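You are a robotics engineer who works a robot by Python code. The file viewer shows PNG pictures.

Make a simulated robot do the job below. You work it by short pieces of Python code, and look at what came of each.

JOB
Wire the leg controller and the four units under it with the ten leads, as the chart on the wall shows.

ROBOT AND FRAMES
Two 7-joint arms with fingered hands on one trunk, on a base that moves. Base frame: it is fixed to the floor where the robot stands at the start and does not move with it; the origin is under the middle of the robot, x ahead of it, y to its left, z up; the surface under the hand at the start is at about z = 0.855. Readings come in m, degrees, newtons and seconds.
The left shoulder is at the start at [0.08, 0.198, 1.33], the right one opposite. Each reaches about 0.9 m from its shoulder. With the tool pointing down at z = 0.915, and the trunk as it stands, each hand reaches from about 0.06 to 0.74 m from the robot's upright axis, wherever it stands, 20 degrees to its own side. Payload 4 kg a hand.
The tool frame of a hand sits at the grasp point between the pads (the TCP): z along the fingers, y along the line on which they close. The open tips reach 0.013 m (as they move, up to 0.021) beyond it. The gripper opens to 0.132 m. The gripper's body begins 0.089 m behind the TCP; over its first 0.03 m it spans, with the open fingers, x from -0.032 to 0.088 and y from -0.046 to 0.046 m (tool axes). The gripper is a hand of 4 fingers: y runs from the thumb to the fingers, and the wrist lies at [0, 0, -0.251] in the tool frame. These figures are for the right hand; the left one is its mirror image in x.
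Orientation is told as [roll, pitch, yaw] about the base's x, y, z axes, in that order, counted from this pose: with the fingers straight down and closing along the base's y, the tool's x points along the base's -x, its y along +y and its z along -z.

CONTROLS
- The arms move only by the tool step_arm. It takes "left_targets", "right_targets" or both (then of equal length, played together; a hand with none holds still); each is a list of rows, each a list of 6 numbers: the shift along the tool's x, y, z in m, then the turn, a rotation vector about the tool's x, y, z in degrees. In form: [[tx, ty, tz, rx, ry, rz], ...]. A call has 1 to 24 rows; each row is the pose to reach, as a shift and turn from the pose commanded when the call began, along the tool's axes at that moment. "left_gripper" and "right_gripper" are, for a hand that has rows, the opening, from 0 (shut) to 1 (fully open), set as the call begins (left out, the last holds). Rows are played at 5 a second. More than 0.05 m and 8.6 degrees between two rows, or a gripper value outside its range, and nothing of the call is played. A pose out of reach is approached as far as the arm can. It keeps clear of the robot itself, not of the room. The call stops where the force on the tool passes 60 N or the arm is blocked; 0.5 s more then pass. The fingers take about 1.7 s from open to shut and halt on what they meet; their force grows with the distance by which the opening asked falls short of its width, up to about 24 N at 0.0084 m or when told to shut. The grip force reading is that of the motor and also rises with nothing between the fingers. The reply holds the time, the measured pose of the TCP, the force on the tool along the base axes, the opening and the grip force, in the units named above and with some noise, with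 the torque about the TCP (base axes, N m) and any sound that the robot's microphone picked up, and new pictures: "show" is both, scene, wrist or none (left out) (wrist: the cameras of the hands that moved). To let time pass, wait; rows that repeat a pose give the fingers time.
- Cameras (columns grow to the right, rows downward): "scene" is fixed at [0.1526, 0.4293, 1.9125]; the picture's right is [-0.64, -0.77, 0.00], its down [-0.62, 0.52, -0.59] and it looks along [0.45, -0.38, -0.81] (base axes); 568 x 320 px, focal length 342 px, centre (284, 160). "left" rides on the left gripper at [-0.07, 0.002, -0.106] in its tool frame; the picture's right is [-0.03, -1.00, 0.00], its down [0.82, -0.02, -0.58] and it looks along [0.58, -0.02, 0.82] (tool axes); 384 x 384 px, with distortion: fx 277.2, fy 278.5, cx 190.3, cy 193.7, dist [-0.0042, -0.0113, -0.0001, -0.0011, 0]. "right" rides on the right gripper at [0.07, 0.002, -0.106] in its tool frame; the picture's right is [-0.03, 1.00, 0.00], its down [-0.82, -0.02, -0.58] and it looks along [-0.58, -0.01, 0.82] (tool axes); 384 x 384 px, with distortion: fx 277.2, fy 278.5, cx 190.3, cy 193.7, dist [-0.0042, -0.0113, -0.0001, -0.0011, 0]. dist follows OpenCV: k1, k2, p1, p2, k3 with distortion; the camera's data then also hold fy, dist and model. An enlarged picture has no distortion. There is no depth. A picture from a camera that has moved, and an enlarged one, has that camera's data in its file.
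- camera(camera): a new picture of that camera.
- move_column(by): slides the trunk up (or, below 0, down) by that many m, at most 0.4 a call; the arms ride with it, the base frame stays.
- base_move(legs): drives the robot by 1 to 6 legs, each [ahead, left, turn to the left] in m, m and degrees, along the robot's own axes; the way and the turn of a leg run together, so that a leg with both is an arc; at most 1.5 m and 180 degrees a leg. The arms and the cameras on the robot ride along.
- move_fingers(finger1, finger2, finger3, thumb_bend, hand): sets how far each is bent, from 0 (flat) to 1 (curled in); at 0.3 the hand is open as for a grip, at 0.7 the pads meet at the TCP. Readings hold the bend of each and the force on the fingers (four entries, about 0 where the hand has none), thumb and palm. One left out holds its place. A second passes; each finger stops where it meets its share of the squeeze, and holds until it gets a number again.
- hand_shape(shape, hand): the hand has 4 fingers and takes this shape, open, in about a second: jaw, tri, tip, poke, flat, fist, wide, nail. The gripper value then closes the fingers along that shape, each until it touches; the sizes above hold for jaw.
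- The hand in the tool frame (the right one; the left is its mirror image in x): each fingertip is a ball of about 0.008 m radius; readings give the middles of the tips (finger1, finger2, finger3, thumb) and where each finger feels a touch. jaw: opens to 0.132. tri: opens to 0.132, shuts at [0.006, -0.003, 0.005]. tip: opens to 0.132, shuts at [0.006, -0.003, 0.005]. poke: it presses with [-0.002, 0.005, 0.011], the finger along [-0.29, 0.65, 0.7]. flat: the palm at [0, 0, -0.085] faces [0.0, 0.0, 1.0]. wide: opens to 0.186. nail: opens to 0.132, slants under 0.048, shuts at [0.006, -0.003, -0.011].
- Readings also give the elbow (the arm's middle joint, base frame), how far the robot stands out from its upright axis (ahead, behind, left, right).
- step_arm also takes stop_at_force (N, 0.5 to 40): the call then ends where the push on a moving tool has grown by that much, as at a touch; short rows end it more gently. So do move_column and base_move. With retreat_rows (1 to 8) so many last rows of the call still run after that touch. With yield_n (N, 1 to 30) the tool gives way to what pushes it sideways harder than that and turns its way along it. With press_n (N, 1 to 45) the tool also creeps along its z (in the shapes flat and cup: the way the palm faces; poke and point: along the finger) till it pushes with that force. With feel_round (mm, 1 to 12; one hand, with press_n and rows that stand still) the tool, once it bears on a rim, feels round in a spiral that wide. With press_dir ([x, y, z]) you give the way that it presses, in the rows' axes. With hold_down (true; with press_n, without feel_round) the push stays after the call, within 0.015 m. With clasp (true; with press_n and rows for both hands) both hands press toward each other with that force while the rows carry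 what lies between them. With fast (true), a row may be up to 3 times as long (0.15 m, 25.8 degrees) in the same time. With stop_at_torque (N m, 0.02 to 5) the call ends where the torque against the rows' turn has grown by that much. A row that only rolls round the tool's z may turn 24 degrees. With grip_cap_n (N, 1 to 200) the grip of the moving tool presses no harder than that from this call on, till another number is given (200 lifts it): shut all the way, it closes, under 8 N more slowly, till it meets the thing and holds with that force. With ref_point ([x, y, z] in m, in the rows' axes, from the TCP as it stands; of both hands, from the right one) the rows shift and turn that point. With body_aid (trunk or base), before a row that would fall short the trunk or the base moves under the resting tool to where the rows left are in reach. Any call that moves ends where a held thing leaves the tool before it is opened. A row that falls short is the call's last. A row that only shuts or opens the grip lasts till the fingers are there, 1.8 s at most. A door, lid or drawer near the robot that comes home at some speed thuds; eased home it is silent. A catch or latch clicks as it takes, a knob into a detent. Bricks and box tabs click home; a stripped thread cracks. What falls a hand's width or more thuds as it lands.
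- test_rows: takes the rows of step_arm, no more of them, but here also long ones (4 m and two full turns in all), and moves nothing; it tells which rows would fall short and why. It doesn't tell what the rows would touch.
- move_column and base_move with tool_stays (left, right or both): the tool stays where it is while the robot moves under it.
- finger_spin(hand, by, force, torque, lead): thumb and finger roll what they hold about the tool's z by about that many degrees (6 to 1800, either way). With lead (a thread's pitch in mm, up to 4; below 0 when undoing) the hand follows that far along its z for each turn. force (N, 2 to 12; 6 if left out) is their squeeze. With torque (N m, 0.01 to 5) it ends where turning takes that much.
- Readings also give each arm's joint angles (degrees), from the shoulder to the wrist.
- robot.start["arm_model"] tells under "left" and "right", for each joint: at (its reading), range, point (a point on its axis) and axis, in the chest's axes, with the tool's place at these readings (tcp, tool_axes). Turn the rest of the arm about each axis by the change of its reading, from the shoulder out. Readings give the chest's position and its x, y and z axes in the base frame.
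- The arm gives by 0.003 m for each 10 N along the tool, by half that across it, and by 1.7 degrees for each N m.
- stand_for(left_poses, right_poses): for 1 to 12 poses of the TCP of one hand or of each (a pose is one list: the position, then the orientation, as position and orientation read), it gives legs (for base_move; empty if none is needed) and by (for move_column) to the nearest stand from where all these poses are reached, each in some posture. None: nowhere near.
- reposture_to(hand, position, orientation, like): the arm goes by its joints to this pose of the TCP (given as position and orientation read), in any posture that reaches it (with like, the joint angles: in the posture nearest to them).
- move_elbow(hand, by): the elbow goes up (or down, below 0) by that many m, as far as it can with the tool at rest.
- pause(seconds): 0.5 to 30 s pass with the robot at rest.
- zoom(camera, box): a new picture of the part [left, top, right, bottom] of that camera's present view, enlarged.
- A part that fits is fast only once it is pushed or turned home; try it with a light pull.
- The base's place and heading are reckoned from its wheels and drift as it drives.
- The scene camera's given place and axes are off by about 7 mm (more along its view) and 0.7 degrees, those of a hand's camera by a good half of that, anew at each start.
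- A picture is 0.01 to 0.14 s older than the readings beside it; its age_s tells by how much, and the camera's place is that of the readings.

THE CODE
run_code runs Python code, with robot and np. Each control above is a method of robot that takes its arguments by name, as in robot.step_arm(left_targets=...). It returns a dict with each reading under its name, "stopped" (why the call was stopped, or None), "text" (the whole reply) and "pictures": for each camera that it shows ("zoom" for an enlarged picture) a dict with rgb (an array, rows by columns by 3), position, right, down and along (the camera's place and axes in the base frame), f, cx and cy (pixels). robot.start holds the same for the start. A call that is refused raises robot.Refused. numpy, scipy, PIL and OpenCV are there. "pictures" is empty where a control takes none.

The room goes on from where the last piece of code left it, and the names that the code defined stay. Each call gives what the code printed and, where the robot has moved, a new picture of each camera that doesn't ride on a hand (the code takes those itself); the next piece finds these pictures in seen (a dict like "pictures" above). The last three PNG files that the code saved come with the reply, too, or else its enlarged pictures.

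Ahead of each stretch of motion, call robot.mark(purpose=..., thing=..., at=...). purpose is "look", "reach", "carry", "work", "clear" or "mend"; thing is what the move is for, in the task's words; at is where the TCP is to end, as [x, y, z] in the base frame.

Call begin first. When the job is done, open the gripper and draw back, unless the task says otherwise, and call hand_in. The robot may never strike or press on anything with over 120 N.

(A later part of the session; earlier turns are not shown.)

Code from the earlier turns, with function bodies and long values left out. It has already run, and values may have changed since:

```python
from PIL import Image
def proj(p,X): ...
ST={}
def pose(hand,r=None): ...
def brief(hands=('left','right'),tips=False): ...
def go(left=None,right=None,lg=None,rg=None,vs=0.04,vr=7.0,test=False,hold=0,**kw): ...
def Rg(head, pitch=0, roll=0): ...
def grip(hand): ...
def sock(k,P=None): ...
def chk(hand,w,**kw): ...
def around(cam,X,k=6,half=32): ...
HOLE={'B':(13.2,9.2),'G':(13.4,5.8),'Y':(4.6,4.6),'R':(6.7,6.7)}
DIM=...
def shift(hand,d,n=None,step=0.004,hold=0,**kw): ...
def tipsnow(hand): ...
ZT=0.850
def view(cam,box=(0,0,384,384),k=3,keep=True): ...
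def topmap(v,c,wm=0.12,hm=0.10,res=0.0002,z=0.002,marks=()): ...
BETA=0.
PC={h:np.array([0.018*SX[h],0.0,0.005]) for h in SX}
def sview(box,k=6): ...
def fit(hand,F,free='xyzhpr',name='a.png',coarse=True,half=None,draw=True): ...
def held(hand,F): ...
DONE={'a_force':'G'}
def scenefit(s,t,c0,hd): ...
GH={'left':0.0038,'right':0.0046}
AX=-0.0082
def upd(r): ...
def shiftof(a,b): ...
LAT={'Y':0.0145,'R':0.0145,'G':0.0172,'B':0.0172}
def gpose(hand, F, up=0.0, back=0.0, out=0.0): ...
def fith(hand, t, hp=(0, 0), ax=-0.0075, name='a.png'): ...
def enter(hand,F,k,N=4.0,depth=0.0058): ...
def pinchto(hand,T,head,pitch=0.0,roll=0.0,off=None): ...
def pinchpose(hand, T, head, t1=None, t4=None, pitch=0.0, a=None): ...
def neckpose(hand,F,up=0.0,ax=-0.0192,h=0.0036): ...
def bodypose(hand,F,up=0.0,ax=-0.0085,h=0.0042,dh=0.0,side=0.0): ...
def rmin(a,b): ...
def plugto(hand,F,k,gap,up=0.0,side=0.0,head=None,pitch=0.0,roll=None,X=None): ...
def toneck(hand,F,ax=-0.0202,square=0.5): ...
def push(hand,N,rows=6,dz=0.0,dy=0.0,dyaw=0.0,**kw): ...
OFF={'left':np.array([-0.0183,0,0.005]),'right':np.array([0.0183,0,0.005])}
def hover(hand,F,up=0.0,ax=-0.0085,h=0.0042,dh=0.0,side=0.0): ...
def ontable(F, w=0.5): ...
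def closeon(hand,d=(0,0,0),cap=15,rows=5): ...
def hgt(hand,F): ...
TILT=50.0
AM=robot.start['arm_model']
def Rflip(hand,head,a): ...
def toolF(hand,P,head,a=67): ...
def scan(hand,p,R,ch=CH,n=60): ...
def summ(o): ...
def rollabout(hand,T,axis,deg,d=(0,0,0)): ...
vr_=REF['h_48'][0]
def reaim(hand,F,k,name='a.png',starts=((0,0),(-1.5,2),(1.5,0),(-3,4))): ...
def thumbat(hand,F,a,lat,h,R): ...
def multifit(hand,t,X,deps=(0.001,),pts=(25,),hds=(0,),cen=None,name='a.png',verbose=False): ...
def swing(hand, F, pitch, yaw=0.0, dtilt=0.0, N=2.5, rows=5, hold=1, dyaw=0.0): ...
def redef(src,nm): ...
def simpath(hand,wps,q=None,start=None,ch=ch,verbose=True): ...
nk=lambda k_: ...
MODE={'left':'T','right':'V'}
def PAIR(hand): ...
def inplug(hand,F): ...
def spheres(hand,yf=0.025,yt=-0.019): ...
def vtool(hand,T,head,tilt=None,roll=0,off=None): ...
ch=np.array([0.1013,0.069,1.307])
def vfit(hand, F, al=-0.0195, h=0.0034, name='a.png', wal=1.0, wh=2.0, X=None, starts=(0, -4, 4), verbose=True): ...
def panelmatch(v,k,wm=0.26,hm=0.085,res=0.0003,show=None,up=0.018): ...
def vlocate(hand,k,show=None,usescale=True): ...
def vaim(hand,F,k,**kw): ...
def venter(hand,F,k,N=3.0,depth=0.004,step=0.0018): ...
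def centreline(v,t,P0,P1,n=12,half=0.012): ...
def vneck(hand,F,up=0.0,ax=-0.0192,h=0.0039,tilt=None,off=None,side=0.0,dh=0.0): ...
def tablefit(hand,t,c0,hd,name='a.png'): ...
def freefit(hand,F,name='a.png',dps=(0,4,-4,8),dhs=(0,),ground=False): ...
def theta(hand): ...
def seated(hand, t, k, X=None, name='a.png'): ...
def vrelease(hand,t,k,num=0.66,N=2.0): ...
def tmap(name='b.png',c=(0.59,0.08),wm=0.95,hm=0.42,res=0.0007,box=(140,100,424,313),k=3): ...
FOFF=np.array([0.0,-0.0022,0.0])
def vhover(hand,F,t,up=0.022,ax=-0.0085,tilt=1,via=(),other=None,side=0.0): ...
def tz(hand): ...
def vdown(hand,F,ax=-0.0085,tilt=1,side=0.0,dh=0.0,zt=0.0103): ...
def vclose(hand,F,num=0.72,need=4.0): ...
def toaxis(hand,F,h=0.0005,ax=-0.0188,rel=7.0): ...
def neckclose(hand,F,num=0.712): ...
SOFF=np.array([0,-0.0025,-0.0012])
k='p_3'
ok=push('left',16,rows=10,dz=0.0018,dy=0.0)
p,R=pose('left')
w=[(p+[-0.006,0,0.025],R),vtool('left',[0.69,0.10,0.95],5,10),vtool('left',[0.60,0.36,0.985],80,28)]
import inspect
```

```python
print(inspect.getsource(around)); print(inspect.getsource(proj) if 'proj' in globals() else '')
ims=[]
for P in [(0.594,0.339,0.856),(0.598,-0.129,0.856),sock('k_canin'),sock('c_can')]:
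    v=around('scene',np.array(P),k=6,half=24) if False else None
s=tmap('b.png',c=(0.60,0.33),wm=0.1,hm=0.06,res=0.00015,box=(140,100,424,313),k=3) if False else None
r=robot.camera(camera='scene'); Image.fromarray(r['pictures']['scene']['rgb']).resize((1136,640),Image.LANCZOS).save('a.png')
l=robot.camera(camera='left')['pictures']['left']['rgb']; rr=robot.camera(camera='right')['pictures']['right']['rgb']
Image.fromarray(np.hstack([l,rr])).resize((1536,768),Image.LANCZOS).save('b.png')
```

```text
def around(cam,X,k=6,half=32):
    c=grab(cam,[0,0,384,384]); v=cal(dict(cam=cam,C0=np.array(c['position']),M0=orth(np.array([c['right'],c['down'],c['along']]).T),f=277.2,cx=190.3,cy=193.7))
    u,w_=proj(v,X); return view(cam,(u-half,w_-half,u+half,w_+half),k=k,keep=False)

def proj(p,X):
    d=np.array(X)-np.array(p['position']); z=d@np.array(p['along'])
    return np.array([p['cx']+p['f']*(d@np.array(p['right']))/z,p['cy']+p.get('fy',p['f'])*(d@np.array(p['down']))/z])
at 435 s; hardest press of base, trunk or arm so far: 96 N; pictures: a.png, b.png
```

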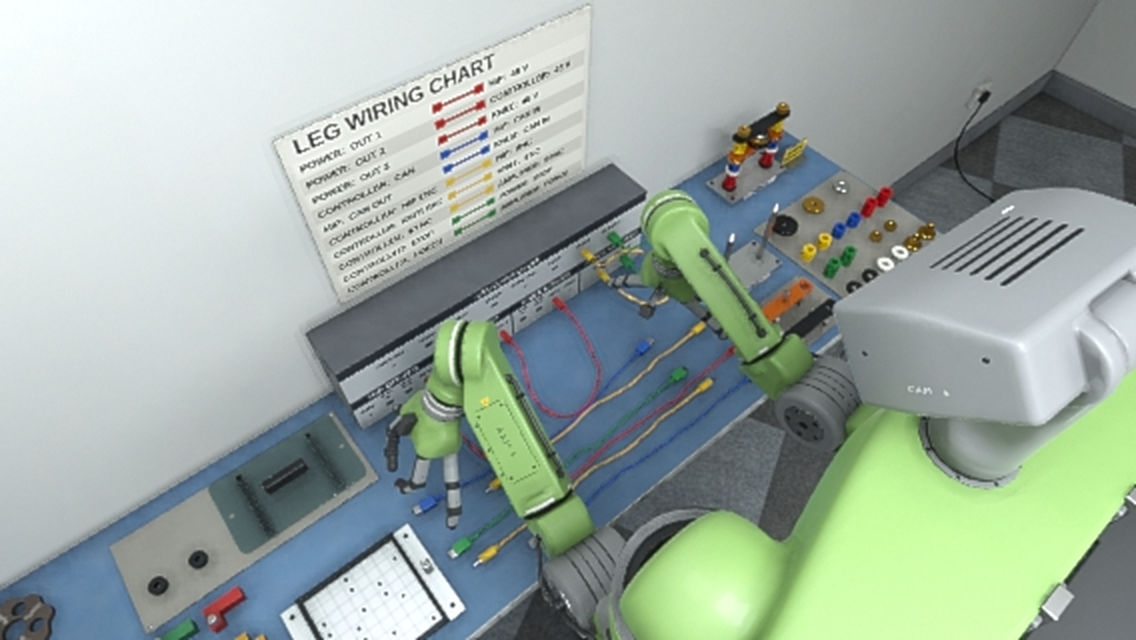

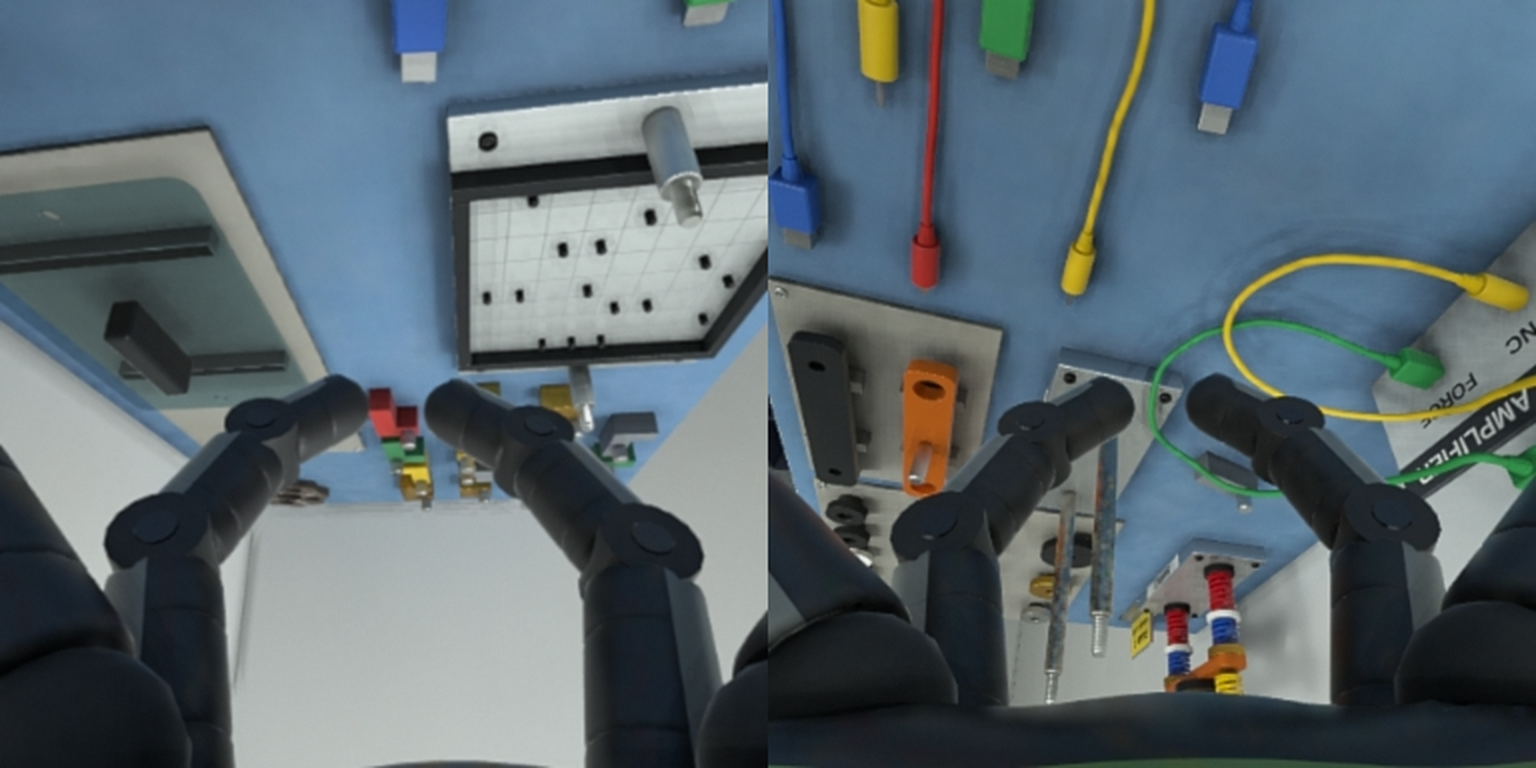

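```python
s=sview((140,100,424,313),k=4)
FBL=scenefit(s,'B',(0.594,0.339),85); FBR=scenefit(s,'B',(0.598,-0.129),-82)
print(FBL['c'],FBL['ang'],FBR['c'],FBR['ang'])
vr_=around('right',FBR['c'],k=6,half=32); vl_=view('left',(177,0,241,64),k=6,keep=False)
Image.fromarray(np.hstack([vl_['rgb'][:384,:384],vr_['rgb'][:384,:384]])).resize((1536,768),Image.LANCZOS).save('a.png')
FBR2=tablefit('right','B',FBR['c']+FOFF,FBR['ang'][0],name='b.png')
```

```text
Traceback (most recent call last):
  File "code275", line 1, in <module>
    s=sview((140,100,424,313),k=4)
  File "code43", line 6, in sview
    q=stitch('scene',box[0],box[1],nx,ny,w,h); q.update(cam='scene',C0=S['C0'],M0=S['M0'],f=342.3*k,cx=(284-box[0])*k,cy=(160-box[1])*k); return cal(q)
  File "code2", line 8, in stitch
    r=robot.zoom(camera=cam,box=[x0+i*w,y0+j*h,x0+(i+1)*w,y0+(j+1)*h]); p=r['pictures']['zoom']
Refused: 340.0 is not a number from 0 to 320
at 435 s; hardest press of base, trunk or arm so far: 96 N; pictures: 2236_zoom.png, 2237_zoom.png, 2238_zoom.png
```

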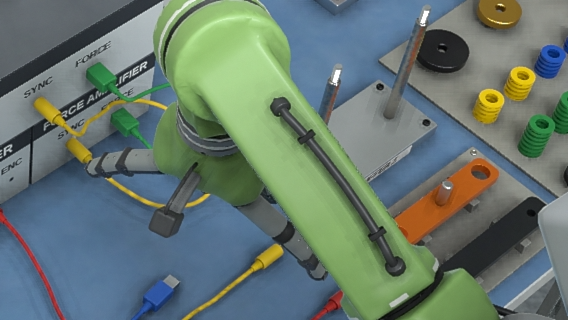

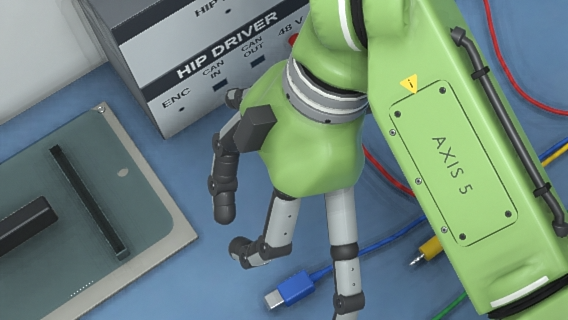

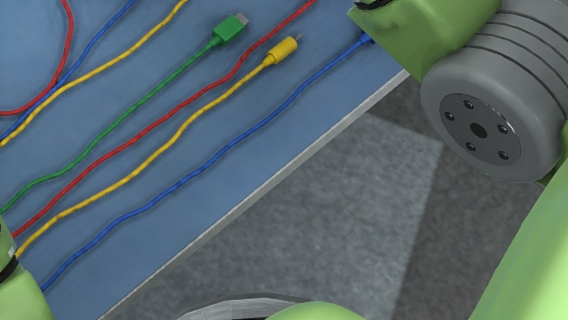

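```python
s=sview((140,100,424,313),k=6)
FBL=scenefit(s,'B',(0.594,0.339),85); FBR=scenefit(s,'B',(0.598,-0.129),-82)
print(FBL['c'],FBL['ang'],FBR['c'],FBR['ang'])
vr_=around('right',FBR['c'],k=6,half=32); vl_=view('left',(177,0,241,64),k=6,keep=False)
Image.fromarray(np.hstack([vl_['rgb'][:384,:384],vr_['rgb'][:384,:384]])).resize((1536,768),Image.LANCZOS).save('a.png')
FBR2=tablefit('right','B',FBR['c']+FOFF,FBR['ang'][0],name='b.png')
Image.fromarray(topmap(s,(0.62,0.1),wm=0.56,hm=0.30,res=0.0004)).save('c.png')
```

```text
B c [0.594  0.3391 0.8565] head/pitch/roll [84.6  0.   0. ] {} med px 0.12 [172]
B c [ 0.5977 -0.1287  0.8565] head/pitch/roll [-82.1   0.    0. ] {} med px 0.13 [160]
[0.594  0.3391 0.8565] [84.5692  0.      0.    ] [ 0.5977 -0.1287  0.8565] [-82.0854   0.       0.    ]
B [ 0.5978 -0.1334  0.8541] head -82.3 [[180, 43, 0]] px 0.20 tips [[33.1, -8.6, 142.6], [39.3, -38.2, 143.4]]
at 435 s; hardest press of base, trunk or arm so far: 96 N; pictures: a.png, b.png, c.png
```

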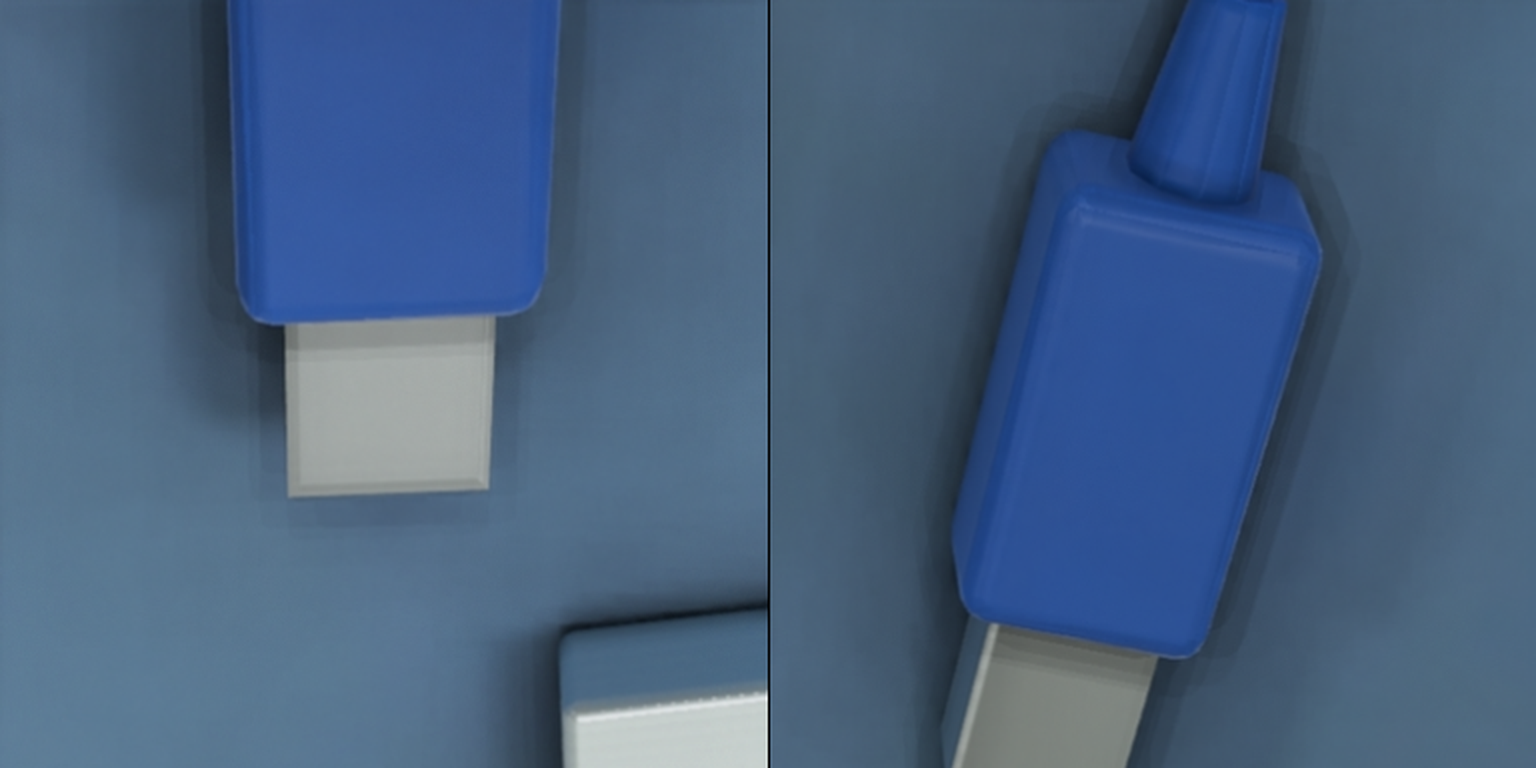

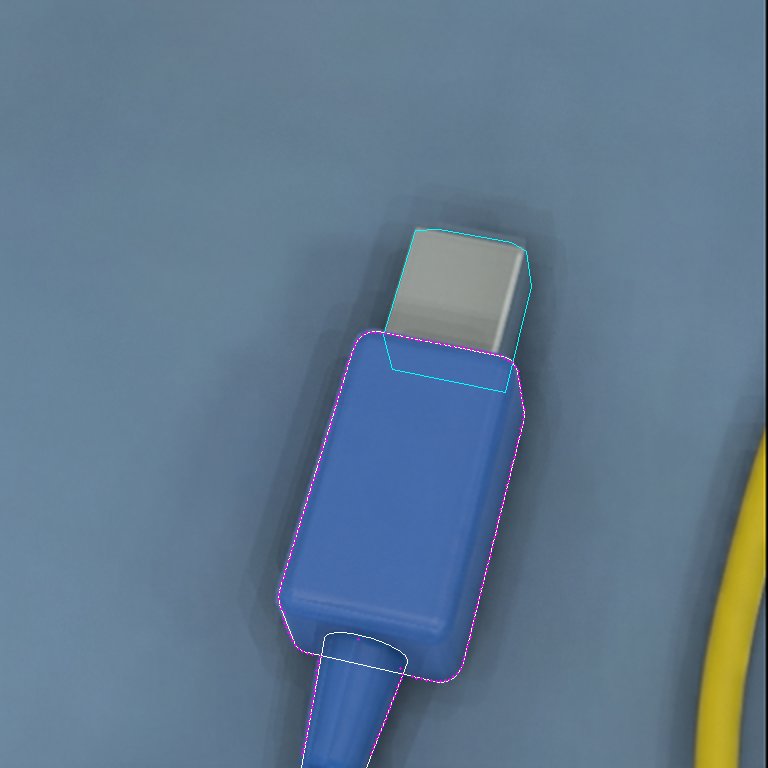

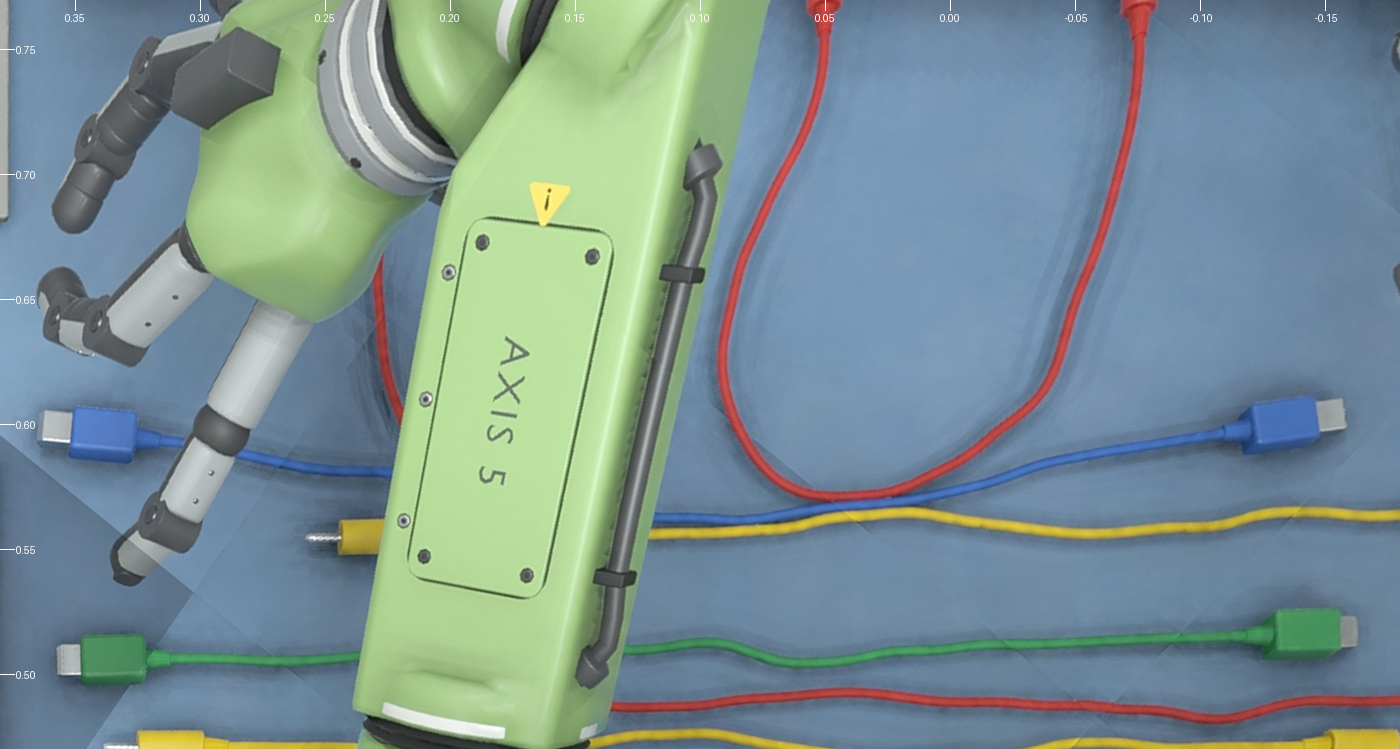

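```python
print(ch)
FL=dict(FBL,c=FBL['c']+FOFF); FR=dict(FBR,c=FBR['c']+FOFF)
def tpose(hand,T,head,pitch=0.0): return pinchto(hand,T,head,pitch,off=OFF[hand])
def tsock(hand,k,gap,t='B',up=0.0,head=0.0): return tpose(hand,sock(k)+SOFF+[-gap-DIM[t]['tl']-0.013-0.0085,0,0.0042+up],head)
L0=hover('left',FL,0.02); L1=hover('left',FL,0.0); L2=tpose('left',[0.60,0.325,0.895],35); L3=tpose('left',[0.585,0.30,0.96],35); L4=tpose('left',[0.68,0.27,0.95],10); L5=tsock('left','h_canout',0.02)
R0=hover('right',FR,0.02); R1=hover('right',FR,0.0); R2=tpose('right',[0.59,-0.11,0.895],-70); R3=tpose('right',[0.585,-0.08,0.96],-40); R4=tpose('right',[0.68,-0.01,0.95],-10); R5=tsock('right','k_canin',0.02)
simpath('left',list(zip('hov down turn lift fwd sock'.split(),[L0,L1,L2,L3,L4,L5])))
simpath('right',list(zip('hov down turn lift fwd sock'.split(),[R0,R1,R2,R3,R4,R5])))
print(AM['left']['range'],AM['right']['range'])
go(left=[L0,L1,L2],test=True)
go(left=[L0,L1,L2,L3,L4,L5],test=True)
go(right=[R0,R1,R2,R3,R4,R5],test=True)
```

```text
[0.1013 0.069  1.307 ]
Traceback (most recent call last):
  File "code139", line 3, in pinchto
    R=Rg(head,pitch,roll)@GT(hand); off=np.array(ST[hand+'_fingertips'])[[0,3]].mean(0) if off is None else np.array(off)
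                          ~~^^^^^^
  File "code22", line 10, in GT
    return Rh(hand,0,a)@rv([1,0,0],-beta)
           ~~^^^^^^^^^^
  File "code5", line 24, in Rh
    R=Rof([0,-a,head]) if hand=='right' else Rof([0,a,180+head])
      ~~~^^^^^^^^^^^^^
  File "code5", line 6, in Rof
    def Rof(o): return Rot.from_euler('xyz',o,degrees=True).as_matrix()@R0
                       ~~~~~~~~~~~~~~~~~~~~~~~~~~~~~~~~~~~~~~~~~~~~~~~~^~~
ValueError: setting an array element with a sequence. The requested array has an inhomogeneous shape after 2 dimensions. The detected shape was (2, 3) + inhomogeneous part.
at 435 s; hardest press of base, trunk or arm so far: 96 N; pictures: none, as the robot has not moved
```

```python
R0=np.diag([-1.,1.,-1.])
import types
used={n for f in list(globals().values()) if isinstance(f,types.FunctionType) and f.__globals__ is globals() for n in f.__code__.co_names}
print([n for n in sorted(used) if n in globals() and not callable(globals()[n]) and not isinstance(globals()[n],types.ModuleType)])
print(grip('left'),pose('left')[1].round(2))
wl=[hover('left',FL,0.02),hover('left',FL,0.0),tpose('left',[0.60,0.325,0.895],35),tpose('left',[0.585,0.30,0.96],35),tpose('left',[0.68,0.27,0.95],10),tsock('left','h_canout',0.02)]
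wr=[hover('right',FR,0.02),hover('right',FR,0.0),tpose('right',[0.59,-0.11,0.895],-70),tpose('right',[0.585,-0.08,0.96],-40),tpose('right',[0.68,-0.01,0.95],-10),tsock('right','k_canin',0.02)]
simpath('left',list(zip('hov down turn lift fwd sock'.split(),wl)))
simpath('right',list(zip('hov down turn lift fwd sock'.split(),wr)))
print(AM['left']['range'],AM['right']['range'])
go(left=wl,test=True)
go(right=wr,test=True)
```

```text
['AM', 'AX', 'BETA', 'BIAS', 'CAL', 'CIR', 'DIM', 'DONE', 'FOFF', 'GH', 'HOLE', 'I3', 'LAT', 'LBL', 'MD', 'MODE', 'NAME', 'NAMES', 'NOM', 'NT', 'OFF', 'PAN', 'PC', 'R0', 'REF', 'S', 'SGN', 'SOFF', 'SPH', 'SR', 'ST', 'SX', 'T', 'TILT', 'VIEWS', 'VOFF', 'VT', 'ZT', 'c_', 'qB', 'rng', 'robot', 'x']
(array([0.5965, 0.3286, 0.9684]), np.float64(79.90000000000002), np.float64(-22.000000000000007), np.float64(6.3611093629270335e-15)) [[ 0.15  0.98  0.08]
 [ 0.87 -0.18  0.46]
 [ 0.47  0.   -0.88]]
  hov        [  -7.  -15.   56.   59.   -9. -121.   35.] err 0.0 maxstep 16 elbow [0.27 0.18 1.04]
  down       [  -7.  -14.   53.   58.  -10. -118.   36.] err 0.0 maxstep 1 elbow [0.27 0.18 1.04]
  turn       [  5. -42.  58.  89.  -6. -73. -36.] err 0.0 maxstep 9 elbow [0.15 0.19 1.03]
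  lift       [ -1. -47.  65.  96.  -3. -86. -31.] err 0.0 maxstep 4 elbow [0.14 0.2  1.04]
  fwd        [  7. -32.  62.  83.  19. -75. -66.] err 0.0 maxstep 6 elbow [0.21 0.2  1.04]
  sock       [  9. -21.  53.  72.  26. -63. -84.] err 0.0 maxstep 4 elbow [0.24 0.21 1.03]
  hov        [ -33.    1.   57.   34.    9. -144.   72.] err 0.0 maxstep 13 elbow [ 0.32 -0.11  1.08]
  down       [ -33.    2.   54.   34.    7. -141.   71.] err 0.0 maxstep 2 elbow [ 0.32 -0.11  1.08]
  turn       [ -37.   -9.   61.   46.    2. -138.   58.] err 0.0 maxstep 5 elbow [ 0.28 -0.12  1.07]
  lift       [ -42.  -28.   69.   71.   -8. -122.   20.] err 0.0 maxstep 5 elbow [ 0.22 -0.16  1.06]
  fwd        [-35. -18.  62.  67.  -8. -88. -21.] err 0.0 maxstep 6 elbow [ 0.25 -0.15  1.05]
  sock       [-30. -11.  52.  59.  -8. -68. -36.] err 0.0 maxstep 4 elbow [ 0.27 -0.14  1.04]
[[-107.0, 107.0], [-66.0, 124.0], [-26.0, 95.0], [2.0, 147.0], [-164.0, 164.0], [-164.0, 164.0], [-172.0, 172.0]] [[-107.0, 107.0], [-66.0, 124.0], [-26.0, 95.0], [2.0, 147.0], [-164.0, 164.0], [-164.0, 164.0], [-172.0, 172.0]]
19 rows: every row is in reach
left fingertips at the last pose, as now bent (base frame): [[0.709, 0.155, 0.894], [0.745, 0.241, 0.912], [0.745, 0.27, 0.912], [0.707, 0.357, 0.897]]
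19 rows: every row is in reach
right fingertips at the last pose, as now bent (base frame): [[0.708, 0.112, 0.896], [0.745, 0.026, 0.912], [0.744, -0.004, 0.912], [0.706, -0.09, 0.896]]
at 435 s; hardest press of base, trunk or arm so far: 96 N; pictures: scene
```

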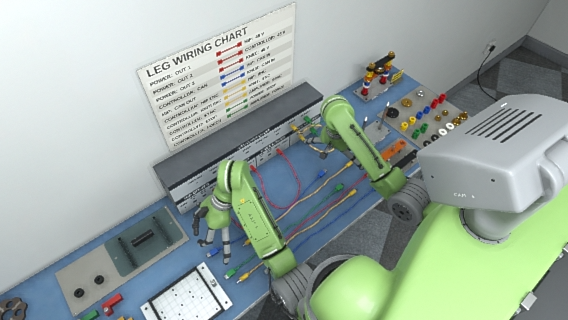

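```python
w=[hover('right',FR,0.018)]
robot.mark(purpose='reach',thing='blue lead, right plug',at=hover('right',FR,0.0)[0].tolist())
upd(robot.hand_shape(shape='tip',hand='right')); MODE['right']='T'; brief(('right',),tips=True)
chk('right',w)
go(right=w,rg=0.22,vr=8,hold=1); brief(('right',),tips=True); print(ST['right_elbow'],ST['left_elbow'])
FR=tablefit('right','B',FR['c'],FR['ang'][0])
```

```text
t 436.2 stopped: None
  right [ 0.5732 -0.1546  0.9983] [0.1, -14.7, -70.1] F [-0.3, 0.4, 0.0] open 0.1313 grip 0.0 ff [0.0, 0.1, 0.0, 0.0, 0.0, 0.0] q [  -5.  -27.   96.   53.   52. -157.   46.]
    tips [[0.0177, 0.0748, 0.0053], [-0.0184, 0.0724, 0.0059], [-0.0175, -0.0717, 0.006], [0.0187, -0.0753, 0.0054]] [0.29, 0.31, 0.31, 0.31]
   ['hardest press of base, trunk or arm so far: 96 N', 'stops so far: 1']
right clearance mm {'table': (20.9, 'f1_0')}
t 437.9 stopped: None
  right [ 0.5964 -0.1296  0.8966] [0.1, -50.2, -82.2] F [-0.5, 0.9, 0.2] open 0.0412 grip 0.1 ff [0.0, 0.0, 0.1, 0.0, 0.1, 0.0] q [ -26.   -9.   60.   47.    3. -140.   59.]
    tips [[0.0181, 0.0249, 0.0055], [-0.0181, 0.0254, 0.0066], [-0.0185, -0.025, 0.0055], [0.0187, -0.034, 0.0052]] [0.59, 0.59, 0.59, 0.55]
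   ["right joints allow a turn about the tool's z of: [110.0, -230.0]", 'hardest press of base, trunk or arm so far: 96 N', 'stops so far: 1']
[0.2948, -0.0732, 1.0512] [0.2907, 0.2551, 1.09]
B [ 0.597  -0.1348  0.8555] head -82.3 [[171, 60, 19]] px 0.34 tips [[-12.6, 25.0, 23.7], [-13.1, -33.9, 23.4]]
at 438 s; hardest press of base, trunk or arm so far: 96 N; pictures: scene, a.png
```

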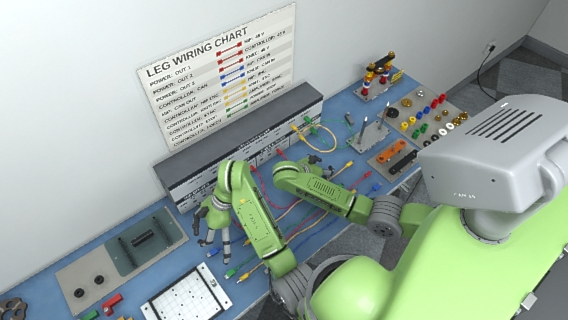

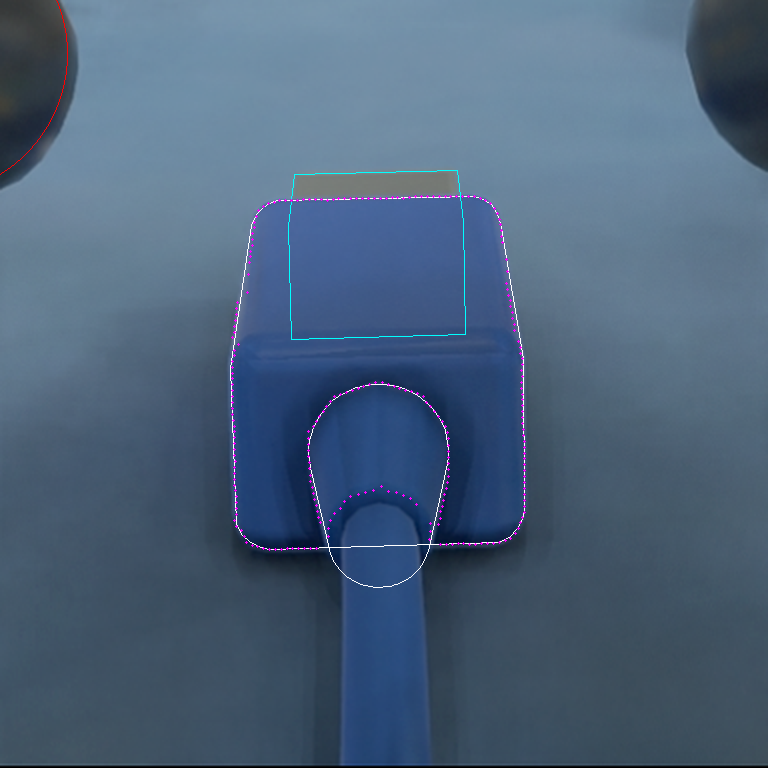

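```python
FR=ontable(FR); print(FR['c'])
w=[hover('right',FR,0.006,side=0.001),hover('right',FR,0.0,side=0.001)]; chk('right',w)
go(right=w,vs=0.008,hold=1); print(ST['right_contact_force'],ST.get('right_touch'),((tipsnow('right')[:,2]-ZT)*1000).round(1))
FR=fit('right',FR,free='xyzh')
```

```text
[ 0.5968 -0.1333  0.8563]
right clearance mm {'table': (2.7, 'f1_0')}
[0.8, 0.1, -1.3] None [11.2 39.4 38.4 10.8]
B c [ 0.5972 -0.1338  0.856 ] hpr [-82.2   0.    0. ] {} {} med px 0.24 [[181, 54, 21]]
  pinch in plug mm [-10.    1.1   5.5] plug-in-hand hpr [-0.1 -0.1 -0. ] tips [[-10.0, 23.1, 5.2], [-11.1, -21.7, 4.8]]
at 439 s; hardest press of base, trunk or arm so far: 96 N; pictures: scene, a.png
```

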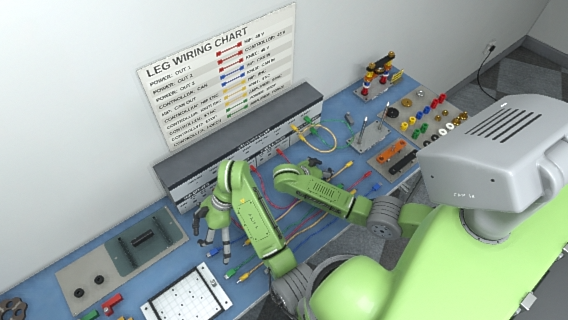

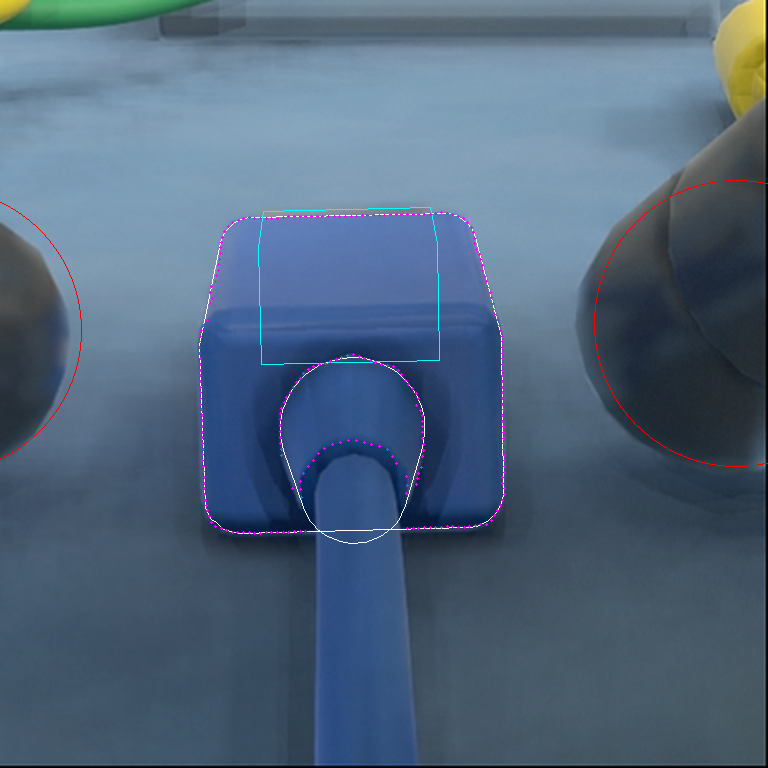

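```python
f_=Rg(FR['ang'][0])[:,0]
shift('right',f_*0.0028+[0,0,-0.0012],n=1,hold=1); print(ST['right_contact_force'],ST.get('right_touch'),((tipsnow('right')[:,2]-ZT)*1000).round(1),inplug('right',FR))
```

```text
[0.4, 0.4, 1.8] [[0.0223, 0.0223, 0.0148], None, None, [0.0227, -0.0246, 0.014]] [ 9.1 37.3 36.3  9.2] [[ -7.3  23.8   3.1]
 [ -7.8 -20.    3.2]]
at 440 s; hardest press of base, trunk or arm so far: 96 N; pictures: scene
```

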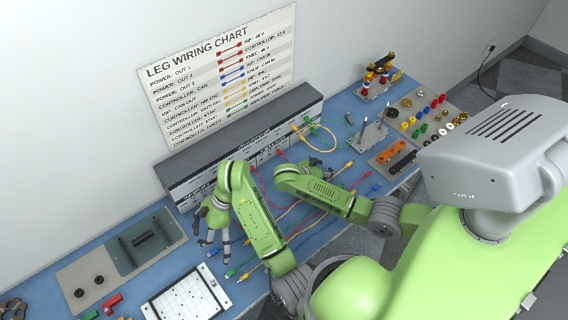

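```python
def shut2(hand,F,up=0.0003,rows=6):
    p,R=pose(hand); row=[float(a) for a in np.r_[R.T@[0,0,up],0,0,0]]
    upd(robot.step_arm(**{hand+'_targets':[row]*rows,hand+'_gripper':0.0})); brief((hand,),tips=True); print(ST.get(hand+'_touch'))
    return fit(hand,F)
FR=shut2('right',FR)
```

```text
t 441.6 stopped: None
  right [ 0.5989 -0.1339  0.8761] [0.1, -50.1, -82.1] F [1.0, 0.9, 1.8] open 0.0073 grip 10.8 ff [20.5, 0.0, 0.1, 0.0, 18.8, 0.0] q [ -25.   -8.   57.   47.    1. -136.   58.]
    tips [[0.0182, 0.015, 0.0051], [-0.0185, 0.0049, 0.004], [-0.0184, -0.0038, 0.0039], [0.0185, -0.0112, 0.0057]] [0.66, 0.71, 0.72, 0.67]
   ["right joints allow a turn about the tool's z of: [110.0, -230.0]", 'hardest press of base, trunk or arm so far: 96 N', 'stops so far: 1']
[[0.019, 0.0101, 0.0061], None, None, [0.0193, -0.0065, 0.0045]]
B c [ 0.6007 -0.1319  0.8552] hpr [-81.9  -0.5  -0.2] {} {} med px 0.40 [[158, 52, 21]]
  pinch in plug mm [-6.  -2.   3.9] plug-in-hand hpr [ 0.2 -0.6 -0.3] tips [[-6.0, 13.0, 3.7], [-5.8, -13.2, 3.0]]
at 442 s; hardest press of base, trunk or arm so far: 96 N; pictures: scene, a.png
```

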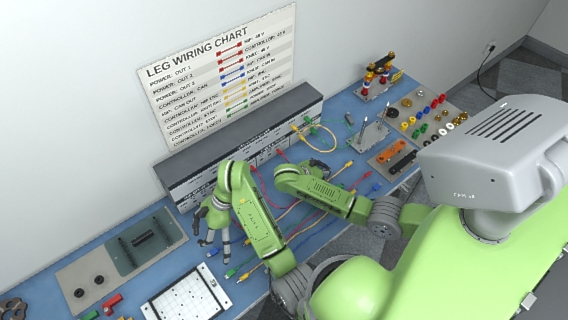

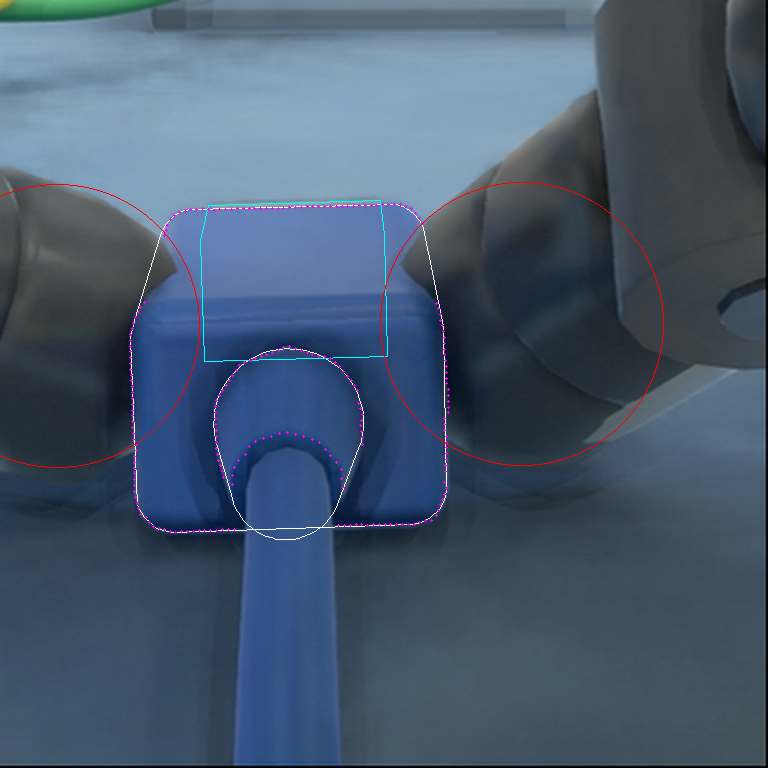

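```python
robot.mark(purpose='reach',thing='blue lead, left plug',at=hover('left',FL,0.0)[0].tolist())
upd(robot.hand_shape(shape='tip',hand='left')); MODE['left']='T'
Pn=grip('right')[0]
wr=[tpose('right',Pn+[0,0.003,0.015],-80),tpose('right',[0.607,-0.112,0.897],-38)]
FL=dict(FL,c=FL['c']+[0,-0.001,0])
wl=[hover('left',FL,0.016)]; chk('left',wl); chk('right',wr)
go(left=wl,right=wr,lg=0.2,vr=7,hold=1); brief(tips=True); print(ST['right_elbow'],ST['left_elbow'])
FL=tablefit('left','B',FL['c'],FL['ang'][0])
FR=fit('right',held('right',FR),coarse=False,name='b.png')
```

```text
left clearance mm {'table': (18.9, 'f1_0')}
right clearance mm {'table': (6.1, 'f1_0')}
t 444.6 stopped: None
  left [0.5945 0.3347 0.8923] [0.0, 50.0, -95.2] F [0.9, 0.1, 0.7] open 0.0282 grip 9.2 ff [0.1, 0.0, 0.0, 0.1, 0.0, 0.0] q [ -17.  -13.   58.   54.   -2. -134.   50.]
    tips [[-0.0178, 0.0159, 0.0043], [0.0181, 0.0168, 0.0047], [0.0184, -0.0164, 0.0037], [-0.0182, -0.0224, 0.0051]] [0.66, 0.66, 0.66, 0.6]
  right [ 0.6144 -0.1185  0.9135] [-0.3, -50.0, -38.0] F [0.1, 0.8, -0.2] open 0.0073 grip 10.7 ff [10.5, 0.0, 0.0, 0.0, 10.5, 0.0] q [-25. -36.  63.  80. -14. -97.  -1.]
    tips [[0.0182, 0.015, 0.0051], [-0.0189, 0.0055, 0.004], [-0.018, -0.0041, 0.0052], [0.0194, -0.0135, 0.0043]] [0.66, 0.71, 0.72, 0.66]
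   ["left joints allow a turn about the tool's z of: [220.0, -120.0]", "right joints allow a turn about the tool's z of: [170.0, -170.0]", 'hardest press of base, trunk or arm so far: 96 N', 'stops so far: 1']
[0.1838, -0.1265, 1.027] [0.2825, 0.2353, 1.0415]
B [0.5933 0.3369 0.8553] head 81.6 [[179, 60, 20]] px 0.32 tips [[-9.2, -17.8, 20.6], [-11.0, 20.4, 19.8]]
B c [ 0.6137 -0.1163  0.8924] hpr [-39.2   0.3  -0.8] {} {} med px 0.34 [[161, 55, 20]]
  pinch in plug mm [-5.8 -1.5  4.2] plug-in-hand hpr [-0.9  0.3 -0.6] tips [[-6.1, 13.5, 4.1], [-7.0, -15.0, 3.4]]
at 445 s; hardest press of base, trunk or arm so far: 96 N; pictures: scene, a.png, b.png
```

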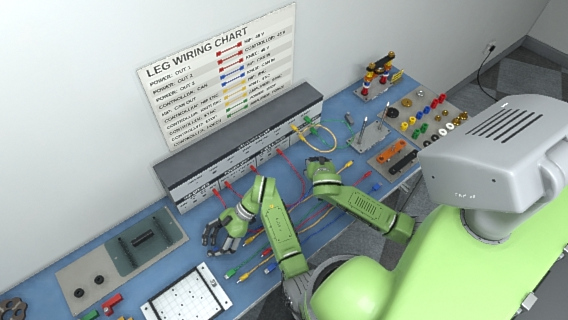

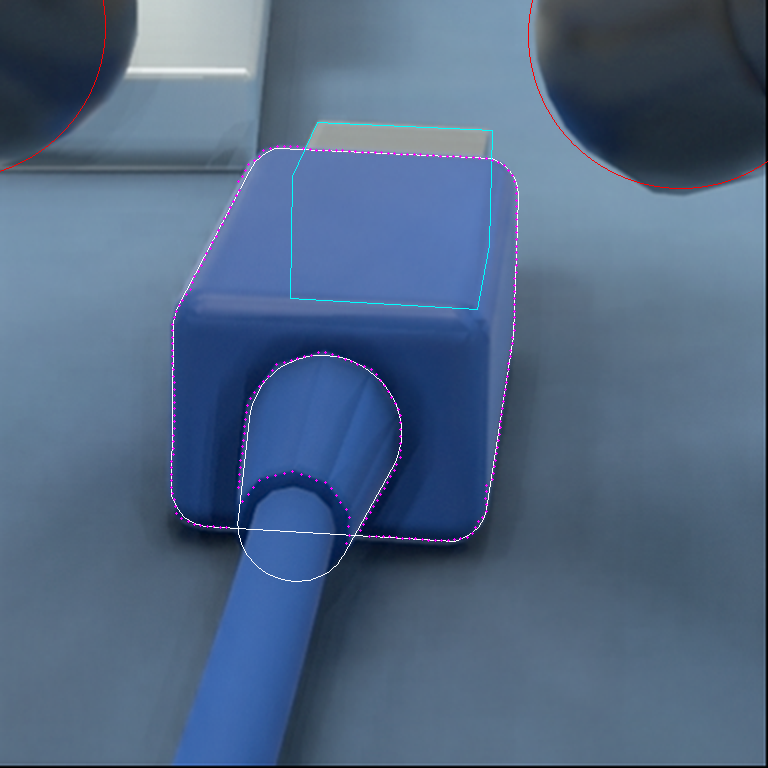

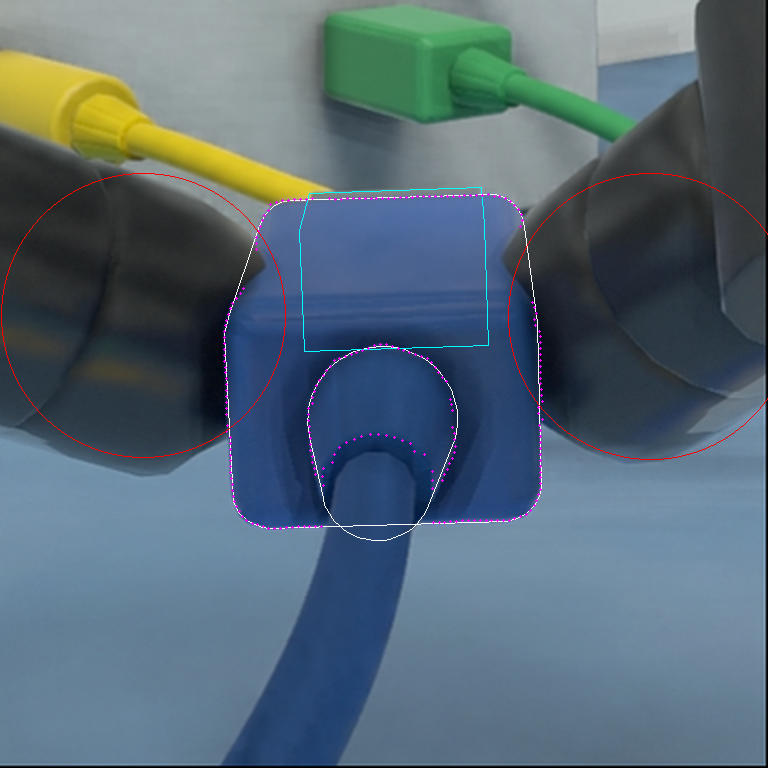

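```python
r=robot.camera(camera='left'); print(list(r.keys())[:60])
if 'left_fingertips' in r: upd(r); brief(tips=True)
FL=tablefit('left','B',FL['c'],FL['ang'][0])
```

```text
['stopped', 'text', 'taken', 'pictures']
B [0.5933 0.3368 0.8553] head 81.7 [[178, 60, 20]] px 0.30 tips [[-9.2, -17.8, 20.6], [-10.9, 20.4, 19.7]]
at 445 s; hardest press of base, trunk or arm so far: 96 N; pictures: a.png
```

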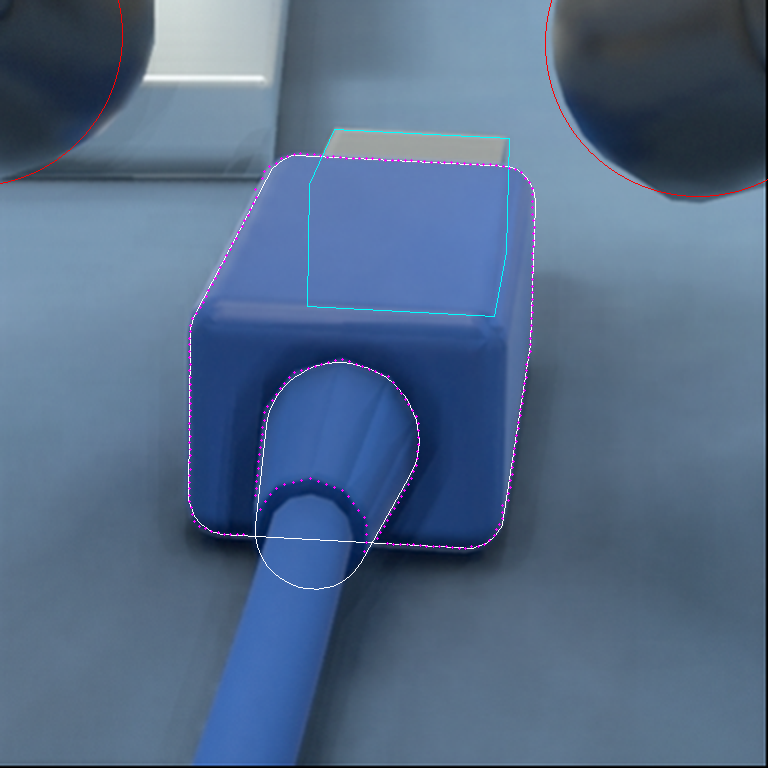

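```python
FL=ontable(FL); print(FL['c'])
w=[hover('left',FL,0.007,ax=-0.0075),hover('left',FL,-0.0005,ax=-0.0075)]; chk('left',w)
go(left=w,lg=0.24,vs=0.007,hold=1); print(ST['left_contact_force'],ST.get('left_touch'),((tipsnow('left')[:,2]-ZT)*1000).round(1),ST['left_fingertips'])
FL=fit('left',FL,free='xyzh')
```

```text
[0.5932 0.3352 0.8563]
left clearance mm {'table': (2.2, 'f1_0')}
[0.4, 0.4, 0.6] None [11.8 38.7 38.7 11.5] [[-0.0175, 0.0245, 0.0052], [0.0175, 0.0241, 0.005], [0.0174, -0.0227, 0.005], [-0.0181, -0.0236, 0.0052]]
B c [0.5932 0.3381 0.857 ] hpr [81.7  0.   0. ] {} {} med px 0.29 [[182, 58, 22]]
  pinch in plug mm [-9.2  0.2  4.6] plug-in-hand hpr [ 0.   0.1 -0.1] tips [[-8.7, -24.3, 4.8], [-9.1, 23.8, 4.5]]
at 446 s; hardest press of base, trunk or arm so far: 96 N; pictures: scene, a.png
```

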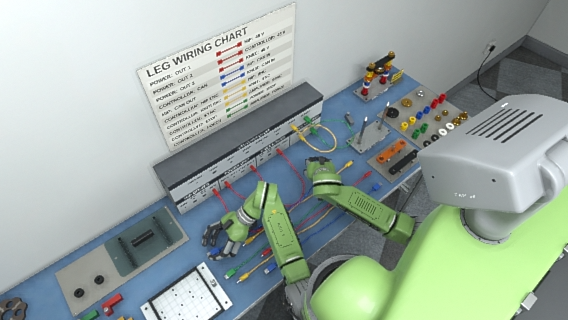

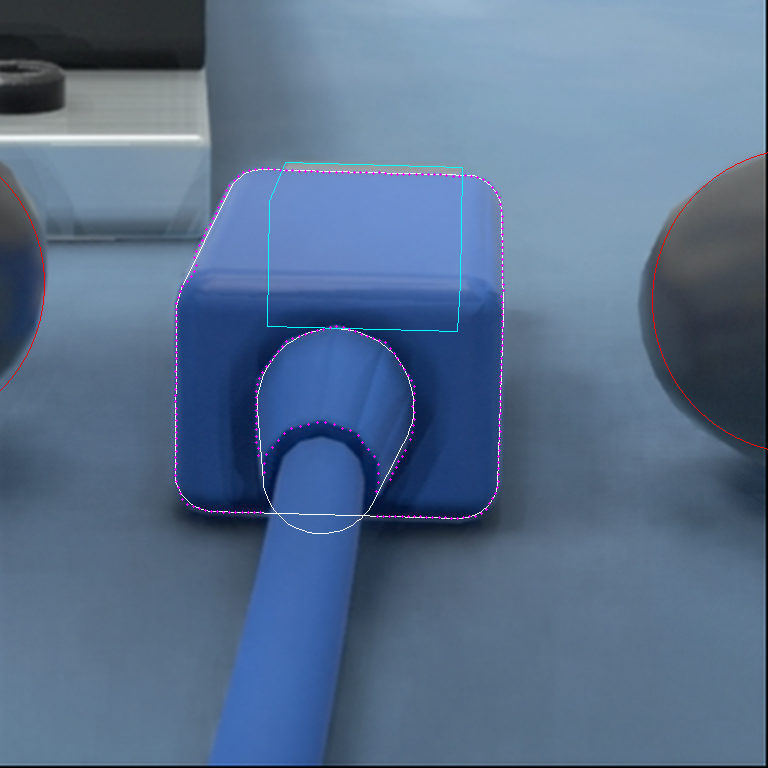

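```python
def shut2(hand,F,up=0.0003,fw=0.0,side=0.0,rows=6):
    p,R=pose(hand); row=[float(a) for a in np.r_[R.T@(Rg(F['ang'][0])@[fw,side,up]),0,0,0]]
    upd(robot.step_arm(**{hand+'_targets':[row]*rows,hand+'_gripper':0.0})); brief((hand,),tips=True); print(ST.get(hand+'_touch'))
    return fit(hand,F)
FL=shut2('left',FL,up=-0.0012,fw=0.0010)
```

```text
t 447.7 stopped: None
  left [0.5915 0.3376 0.8764] [-0.2, 49.9, -98.5] F [0.5, 0.1, 0.0] open 0.0078 grip 15.3 ff [11.6, 0.1, 0.0, 0.1, 11.6, 0.1] q [ -17.  -15.   57.   56.   -5. -128.   45.]
    tips [[-0.0184, 0.0141, 0.0048], [0.0179, 0.0062, 0.0039], [0.018, -0.0051, 0.004], [-0.018, -0.0133, 0.005]] [0.67, 0.71, 0.71, 0.66]
   ["left joints allow a turn about the tool's z of: [210.0, -120.0]", 'hardest press of base, trunk or arm so far: 96 N', 'stops so far: 1']
[[-0.0182, 0.0082, 0.0055], None, None, [-0.0185, -0.0096, 0.0049]]
B c [0.5915 0.337  0.8561] hpr [81.1 -0.3  0.3] {} {} med px 0.45 [[160, 59, 21]]
  pinch in plug mm [-7.2  0.1  3.2] plug-in-hand hpr [-0.5 -0.2  0.1] tips [[-7.5, -14.0, 3.1], [-7.3, 13.4, 3.2]]
at 448 s; hardest press of base, trunk or arm so far: 96 N; pictures: scene, a.png
```

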